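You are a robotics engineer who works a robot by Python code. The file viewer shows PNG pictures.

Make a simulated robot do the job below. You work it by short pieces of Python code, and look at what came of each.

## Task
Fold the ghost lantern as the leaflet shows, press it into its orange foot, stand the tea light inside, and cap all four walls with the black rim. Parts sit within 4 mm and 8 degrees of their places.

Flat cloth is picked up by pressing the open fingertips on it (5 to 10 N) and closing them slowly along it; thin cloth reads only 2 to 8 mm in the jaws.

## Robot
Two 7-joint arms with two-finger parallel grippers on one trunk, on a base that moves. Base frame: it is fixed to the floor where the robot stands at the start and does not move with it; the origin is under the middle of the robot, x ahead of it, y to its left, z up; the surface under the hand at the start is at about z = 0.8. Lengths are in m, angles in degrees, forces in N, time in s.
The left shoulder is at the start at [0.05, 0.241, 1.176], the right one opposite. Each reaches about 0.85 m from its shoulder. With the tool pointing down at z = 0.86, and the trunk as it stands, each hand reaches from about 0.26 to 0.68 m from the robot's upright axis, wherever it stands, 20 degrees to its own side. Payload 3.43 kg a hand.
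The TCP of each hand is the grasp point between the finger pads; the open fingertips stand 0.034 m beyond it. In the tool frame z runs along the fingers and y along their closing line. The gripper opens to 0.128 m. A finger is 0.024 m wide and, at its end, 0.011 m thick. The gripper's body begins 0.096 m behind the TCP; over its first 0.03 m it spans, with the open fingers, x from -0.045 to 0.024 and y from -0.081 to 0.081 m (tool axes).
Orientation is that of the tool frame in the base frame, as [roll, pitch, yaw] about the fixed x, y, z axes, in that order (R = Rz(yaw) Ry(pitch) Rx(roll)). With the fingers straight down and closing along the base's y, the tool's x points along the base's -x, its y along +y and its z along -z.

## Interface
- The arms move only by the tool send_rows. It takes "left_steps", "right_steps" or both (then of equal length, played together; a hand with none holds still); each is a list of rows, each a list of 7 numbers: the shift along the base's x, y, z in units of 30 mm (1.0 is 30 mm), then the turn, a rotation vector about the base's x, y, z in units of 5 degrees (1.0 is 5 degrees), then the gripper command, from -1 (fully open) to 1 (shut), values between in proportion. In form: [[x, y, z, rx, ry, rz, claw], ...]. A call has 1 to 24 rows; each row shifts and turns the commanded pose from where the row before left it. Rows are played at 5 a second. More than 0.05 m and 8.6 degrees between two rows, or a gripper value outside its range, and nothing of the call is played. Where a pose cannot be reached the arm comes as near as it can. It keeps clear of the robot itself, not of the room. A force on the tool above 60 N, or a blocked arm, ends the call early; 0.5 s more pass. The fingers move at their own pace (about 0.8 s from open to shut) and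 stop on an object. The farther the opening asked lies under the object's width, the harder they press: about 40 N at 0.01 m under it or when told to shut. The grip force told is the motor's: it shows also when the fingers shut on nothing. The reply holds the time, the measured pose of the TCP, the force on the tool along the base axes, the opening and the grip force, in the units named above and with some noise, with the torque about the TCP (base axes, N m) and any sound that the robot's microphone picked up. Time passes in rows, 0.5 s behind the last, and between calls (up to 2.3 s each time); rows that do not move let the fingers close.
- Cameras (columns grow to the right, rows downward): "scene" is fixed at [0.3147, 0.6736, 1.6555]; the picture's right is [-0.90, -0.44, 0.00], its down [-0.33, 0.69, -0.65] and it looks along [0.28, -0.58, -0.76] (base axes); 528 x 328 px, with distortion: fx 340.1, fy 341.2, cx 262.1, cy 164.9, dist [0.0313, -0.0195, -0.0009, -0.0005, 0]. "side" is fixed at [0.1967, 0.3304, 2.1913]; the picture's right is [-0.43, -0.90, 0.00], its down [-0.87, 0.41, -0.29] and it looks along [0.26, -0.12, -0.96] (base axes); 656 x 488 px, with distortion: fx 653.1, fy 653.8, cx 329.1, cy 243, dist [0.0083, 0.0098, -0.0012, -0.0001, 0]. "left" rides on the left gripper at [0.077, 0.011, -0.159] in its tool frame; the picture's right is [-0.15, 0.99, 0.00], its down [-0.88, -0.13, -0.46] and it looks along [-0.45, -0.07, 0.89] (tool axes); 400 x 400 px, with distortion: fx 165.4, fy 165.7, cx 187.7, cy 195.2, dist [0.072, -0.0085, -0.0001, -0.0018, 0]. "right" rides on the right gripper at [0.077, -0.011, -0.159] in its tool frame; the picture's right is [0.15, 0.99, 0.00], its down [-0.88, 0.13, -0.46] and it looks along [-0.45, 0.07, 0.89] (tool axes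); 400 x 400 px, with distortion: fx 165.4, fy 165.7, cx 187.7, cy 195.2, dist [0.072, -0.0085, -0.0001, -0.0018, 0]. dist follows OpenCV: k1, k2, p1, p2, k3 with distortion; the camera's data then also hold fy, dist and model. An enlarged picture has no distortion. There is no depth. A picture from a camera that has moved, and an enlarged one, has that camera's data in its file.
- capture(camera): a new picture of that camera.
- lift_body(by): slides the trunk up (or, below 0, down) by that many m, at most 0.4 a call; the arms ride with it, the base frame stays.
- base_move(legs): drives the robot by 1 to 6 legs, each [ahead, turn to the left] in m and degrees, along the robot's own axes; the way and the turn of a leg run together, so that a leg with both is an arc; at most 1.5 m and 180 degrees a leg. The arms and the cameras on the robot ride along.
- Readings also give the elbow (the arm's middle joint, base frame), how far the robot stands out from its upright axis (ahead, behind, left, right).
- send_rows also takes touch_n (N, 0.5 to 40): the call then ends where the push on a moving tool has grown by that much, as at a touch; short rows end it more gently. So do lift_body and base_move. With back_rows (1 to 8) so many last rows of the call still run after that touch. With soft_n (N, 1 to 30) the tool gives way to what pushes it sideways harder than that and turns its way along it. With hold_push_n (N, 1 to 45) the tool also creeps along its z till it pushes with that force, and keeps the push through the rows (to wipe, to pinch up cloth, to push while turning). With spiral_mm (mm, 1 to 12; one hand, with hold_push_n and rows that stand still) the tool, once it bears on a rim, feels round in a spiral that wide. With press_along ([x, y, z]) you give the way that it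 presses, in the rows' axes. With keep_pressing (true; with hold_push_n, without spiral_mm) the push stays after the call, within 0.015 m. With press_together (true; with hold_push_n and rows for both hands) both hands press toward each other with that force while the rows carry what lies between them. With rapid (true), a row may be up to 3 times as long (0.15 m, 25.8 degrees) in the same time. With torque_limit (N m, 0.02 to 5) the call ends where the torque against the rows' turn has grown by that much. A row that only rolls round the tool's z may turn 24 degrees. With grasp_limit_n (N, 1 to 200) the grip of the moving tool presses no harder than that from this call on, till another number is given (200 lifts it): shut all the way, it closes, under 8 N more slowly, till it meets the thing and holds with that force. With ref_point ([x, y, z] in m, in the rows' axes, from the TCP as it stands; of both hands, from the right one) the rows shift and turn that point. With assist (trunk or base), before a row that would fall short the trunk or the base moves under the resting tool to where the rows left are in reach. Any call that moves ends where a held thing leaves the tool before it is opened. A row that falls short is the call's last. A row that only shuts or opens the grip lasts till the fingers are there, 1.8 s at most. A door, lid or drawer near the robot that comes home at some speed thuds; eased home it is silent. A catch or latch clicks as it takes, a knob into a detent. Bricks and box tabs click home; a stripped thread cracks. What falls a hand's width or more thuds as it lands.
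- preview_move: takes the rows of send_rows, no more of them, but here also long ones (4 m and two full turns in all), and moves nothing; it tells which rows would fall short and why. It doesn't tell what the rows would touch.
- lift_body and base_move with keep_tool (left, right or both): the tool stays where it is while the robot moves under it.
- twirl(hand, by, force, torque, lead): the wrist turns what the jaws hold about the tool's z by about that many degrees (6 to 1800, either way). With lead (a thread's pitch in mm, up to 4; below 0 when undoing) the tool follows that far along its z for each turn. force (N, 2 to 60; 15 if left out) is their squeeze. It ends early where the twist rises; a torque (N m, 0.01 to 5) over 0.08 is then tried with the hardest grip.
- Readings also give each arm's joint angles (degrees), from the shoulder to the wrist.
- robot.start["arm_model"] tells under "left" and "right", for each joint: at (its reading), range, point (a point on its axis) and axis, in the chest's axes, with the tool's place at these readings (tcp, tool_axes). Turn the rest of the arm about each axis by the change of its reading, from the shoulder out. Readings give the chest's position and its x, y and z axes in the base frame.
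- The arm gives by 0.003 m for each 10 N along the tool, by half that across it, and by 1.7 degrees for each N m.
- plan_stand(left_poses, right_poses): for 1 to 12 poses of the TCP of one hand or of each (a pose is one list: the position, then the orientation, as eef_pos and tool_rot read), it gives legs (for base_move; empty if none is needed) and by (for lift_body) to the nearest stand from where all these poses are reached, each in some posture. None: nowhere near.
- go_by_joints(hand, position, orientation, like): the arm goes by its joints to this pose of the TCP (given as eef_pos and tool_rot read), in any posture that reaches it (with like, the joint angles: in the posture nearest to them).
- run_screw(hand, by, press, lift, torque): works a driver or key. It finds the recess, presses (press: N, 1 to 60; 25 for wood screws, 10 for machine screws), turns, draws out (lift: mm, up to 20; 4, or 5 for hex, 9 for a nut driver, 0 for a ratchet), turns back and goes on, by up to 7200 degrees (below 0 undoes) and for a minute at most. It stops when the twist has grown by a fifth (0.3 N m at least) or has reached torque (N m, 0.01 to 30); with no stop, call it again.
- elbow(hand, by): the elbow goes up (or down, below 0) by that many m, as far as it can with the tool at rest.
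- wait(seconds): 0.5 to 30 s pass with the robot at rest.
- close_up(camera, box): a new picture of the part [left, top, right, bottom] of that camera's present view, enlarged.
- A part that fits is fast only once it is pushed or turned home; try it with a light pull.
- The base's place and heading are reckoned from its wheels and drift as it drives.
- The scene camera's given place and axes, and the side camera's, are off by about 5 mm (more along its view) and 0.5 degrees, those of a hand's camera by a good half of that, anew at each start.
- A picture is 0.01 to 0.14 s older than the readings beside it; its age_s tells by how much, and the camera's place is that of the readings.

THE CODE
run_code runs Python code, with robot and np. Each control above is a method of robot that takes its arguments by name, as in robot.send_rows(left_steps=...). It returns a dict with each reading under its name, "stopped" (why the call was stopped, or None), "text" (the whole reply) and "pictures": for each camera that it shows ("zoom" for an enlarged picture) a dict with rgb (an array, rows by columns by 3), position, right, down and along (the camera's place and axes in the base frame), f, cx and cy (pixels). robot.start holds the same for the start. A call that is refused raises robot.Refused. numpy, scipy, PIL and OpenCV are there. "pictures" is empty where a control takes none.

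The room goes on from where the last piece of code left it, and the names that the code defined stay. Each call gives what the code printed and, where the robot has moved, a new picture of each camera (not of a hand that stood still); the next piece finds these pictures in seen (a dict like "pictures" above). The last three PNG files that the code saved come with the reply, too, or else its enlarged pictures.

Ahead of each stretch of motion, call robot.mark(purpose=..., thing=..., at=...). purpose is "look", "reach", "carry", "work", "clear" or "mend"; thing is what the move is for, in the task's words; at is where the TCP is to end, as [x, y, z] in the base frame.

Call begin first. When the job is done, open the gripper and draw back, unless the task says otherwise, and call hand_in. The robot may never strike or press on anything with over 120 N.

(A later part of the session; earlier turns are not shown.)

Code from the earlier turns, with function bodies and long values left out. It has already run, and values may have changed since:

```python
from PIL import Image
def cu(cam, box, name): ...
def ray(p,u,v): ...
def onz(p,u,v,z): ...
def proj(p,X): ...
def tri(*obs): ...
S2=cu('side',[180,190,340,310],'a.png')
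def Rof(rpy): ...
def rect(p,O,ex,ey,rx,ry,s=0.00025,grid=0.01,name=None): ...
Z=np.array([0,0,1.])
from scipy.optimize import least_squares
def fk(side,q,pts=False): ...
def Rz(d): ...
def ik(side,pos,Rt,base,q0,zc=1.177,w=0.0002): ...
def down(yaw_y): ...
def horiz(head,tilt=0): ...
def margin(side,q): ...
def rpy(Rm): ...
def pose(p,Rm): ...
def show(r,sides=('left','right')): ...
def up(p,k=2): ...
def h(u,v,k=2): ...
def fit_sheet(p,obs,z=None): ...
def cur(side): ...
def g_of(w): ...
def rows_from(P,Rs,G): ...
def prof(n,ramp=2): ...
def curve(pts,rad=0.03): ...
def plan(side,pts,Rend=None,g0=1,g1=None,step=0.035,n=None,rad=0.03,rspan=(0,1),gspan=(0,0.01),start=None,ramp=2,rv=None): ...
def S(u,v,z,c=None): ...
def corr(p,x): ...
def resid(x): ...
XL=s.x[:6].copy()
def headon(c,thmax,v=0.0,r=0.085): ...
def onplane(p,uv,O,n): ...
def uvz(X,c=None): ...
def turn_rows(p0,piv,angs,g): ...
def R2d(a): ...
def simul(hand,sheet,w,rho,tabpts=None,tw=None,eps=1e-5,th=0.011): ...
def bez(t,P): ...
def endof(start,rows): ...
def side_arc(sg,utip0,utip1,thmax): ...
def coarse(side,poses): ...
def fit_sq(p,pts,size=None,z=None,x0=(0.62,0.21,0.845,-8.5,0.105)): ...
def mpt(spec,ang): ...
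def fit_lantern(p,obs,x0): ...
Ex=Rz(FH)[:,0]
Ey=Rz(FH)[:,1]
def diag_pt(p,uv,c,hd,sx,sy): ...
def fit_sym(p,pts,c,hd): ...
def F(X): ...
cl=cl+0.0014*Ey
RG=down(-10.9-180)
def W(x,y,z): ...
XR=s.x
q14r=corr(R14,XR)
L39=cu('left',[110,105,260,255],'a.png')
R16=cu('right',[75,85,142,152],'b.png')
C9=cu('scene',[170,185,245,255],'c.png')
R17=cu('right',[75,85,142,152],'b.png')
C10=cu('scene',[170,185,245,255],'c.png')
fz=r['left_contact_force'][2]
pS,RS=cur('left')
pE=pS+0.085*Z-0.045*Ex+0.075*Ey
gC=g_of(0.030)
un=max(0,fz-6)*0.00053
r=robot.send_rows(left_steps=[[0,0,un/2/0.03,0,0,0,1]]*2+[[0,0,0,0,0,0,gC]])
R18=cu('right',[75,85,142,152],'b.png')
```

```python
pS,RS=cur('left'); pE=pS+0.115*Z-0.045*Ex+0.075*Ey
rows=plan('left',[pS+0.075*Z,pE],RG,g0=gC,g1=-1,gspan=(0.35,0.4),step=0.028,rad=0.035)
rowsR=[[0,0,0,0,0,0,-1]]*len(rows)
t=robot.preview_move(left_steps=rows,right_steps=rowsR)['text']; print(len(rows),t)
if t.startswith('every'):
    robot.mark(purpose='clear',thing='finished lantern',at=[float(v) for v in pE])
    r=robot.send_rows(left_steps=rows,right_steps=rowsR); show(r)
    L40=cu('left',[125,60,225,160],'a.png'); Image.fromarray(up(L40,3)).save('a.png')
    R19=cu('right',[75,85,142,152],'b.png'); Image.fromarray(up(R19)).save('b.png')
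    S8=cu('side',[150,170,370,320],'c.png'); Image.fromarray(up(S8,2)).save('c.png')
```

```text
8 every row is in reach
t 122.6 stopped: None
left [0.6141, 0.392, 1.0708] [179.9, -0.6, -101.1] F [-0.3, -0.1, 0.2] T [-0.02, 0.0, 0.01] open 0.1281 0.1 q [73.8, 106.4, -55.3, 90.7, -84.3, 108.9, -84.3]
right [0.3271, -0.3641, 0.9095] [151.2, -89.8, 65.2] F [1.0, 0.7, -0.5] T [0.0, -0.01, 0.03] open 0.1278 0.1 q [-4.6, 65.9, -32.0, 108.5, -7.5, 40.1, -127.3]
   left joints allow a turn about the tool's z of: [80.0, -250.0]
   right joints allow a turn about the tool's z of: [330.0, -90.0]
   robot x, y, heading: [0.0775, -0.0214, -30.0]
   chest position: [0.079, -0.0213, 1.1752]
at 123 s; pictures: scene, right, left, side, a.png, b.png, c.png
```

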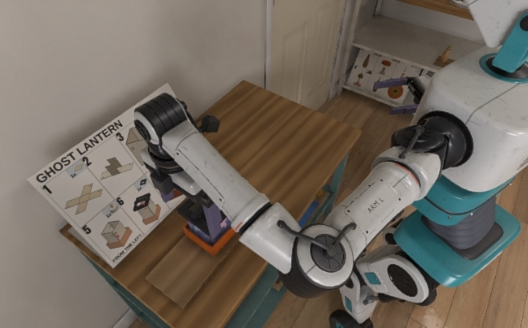

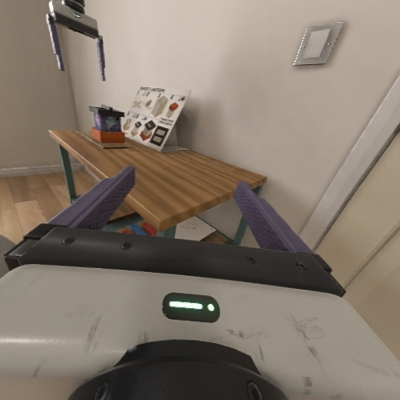

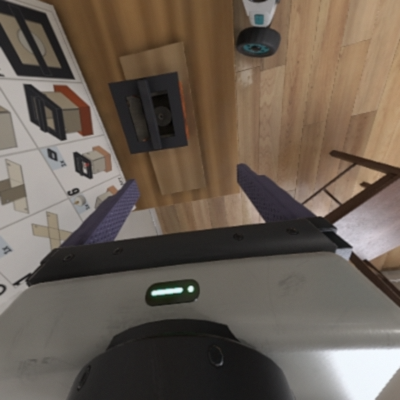

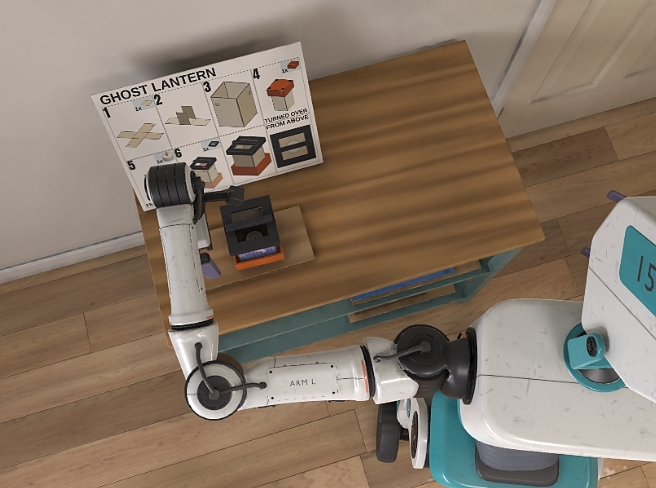

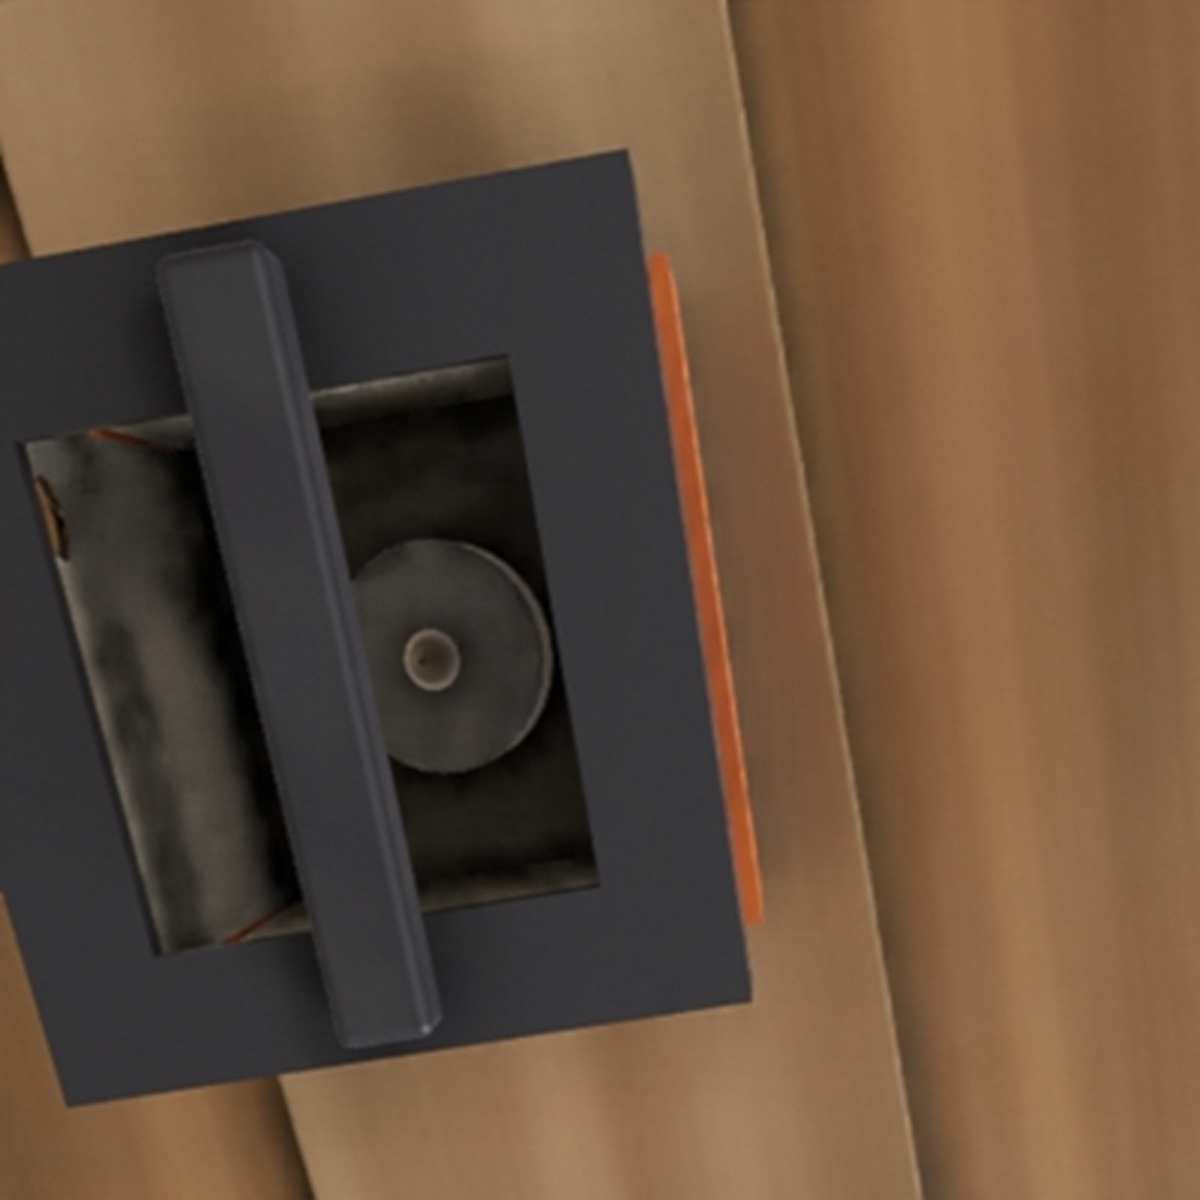

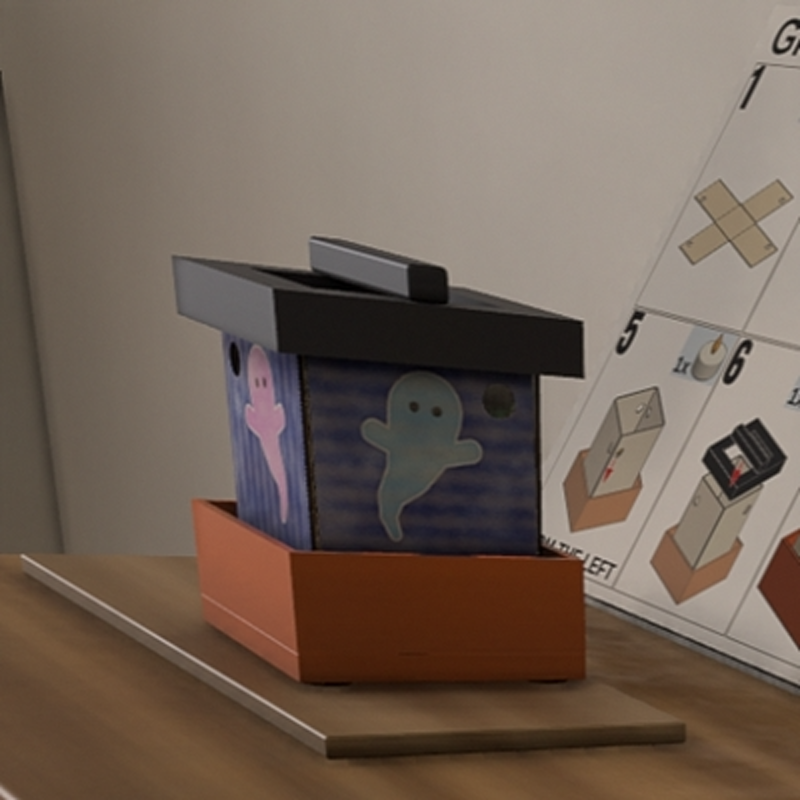

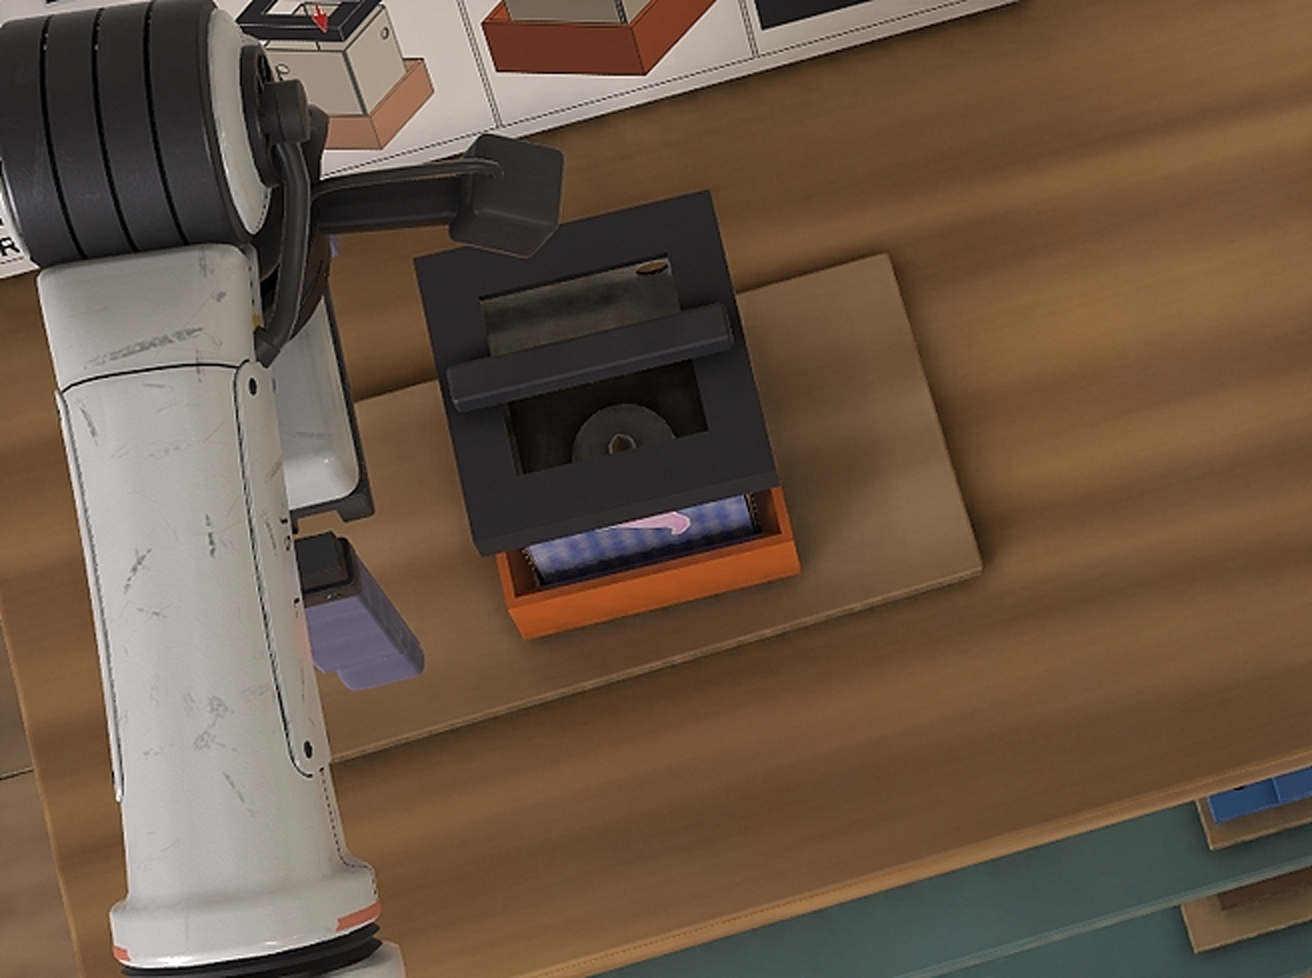

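```python
q40=corr(L40,XL)
x,e=fit_sq(q40,[((-1,-1),h(627,148,3)),((-1,1),h(751,1002,3)),((1,1),h(67,1107,3))],size=0.1045,x0=(0.64,0.3,0.93,-11,0.1)); print('rim',F(x[:3]),x[3],e)
print('foot near corners',[F(onz(q40,*h(*a,3),0.8525)) for a in[(664,251),(763,922)]])
print('light',F(onz(q40,*h(432,660,3),0.847)))
print('mat shift',np.linalg.norm(onz(S8,*h(983,570),0.806)-onz(S2,629,273,0.806)))
q19=corr(R19,XR); q19['position'],q19['right'],q19['down'],q19['along']=[q14r[k] for k in('position','right','down','along')]
for a,b in [((-1,1),h(172,256)),((-1,-1),h(274,290)),((1,-1),h(583,322))]:
    f=lambda x:proj(q19,W(x[0]+a[0]*0.052,a[1]*0.052-0.001,x[1]))[0]-np.array(b)
    print('rim corner',least_squares(f,[0,0.94]).x)
```

```text
rim [ 0.0029 -0.0006  0.9345] -10.78172260484376 0.23016923531719158
foot near corners [array([-0.0507, -0.0527,  0.8525]), array([-0.0517,  0.052 ,  0.8525])]
light [-0.      0.0004  0.847 ]
mat shift 0.04205321087808014
rim corner [0.0017 0.9348]
rim corner [0.0021 0.9344]
rim corner [0.002  0.9346]
at 123 s; pictures: none, as the robot has not moved
```

Request:
hand_in()

```text
Handed in.
```

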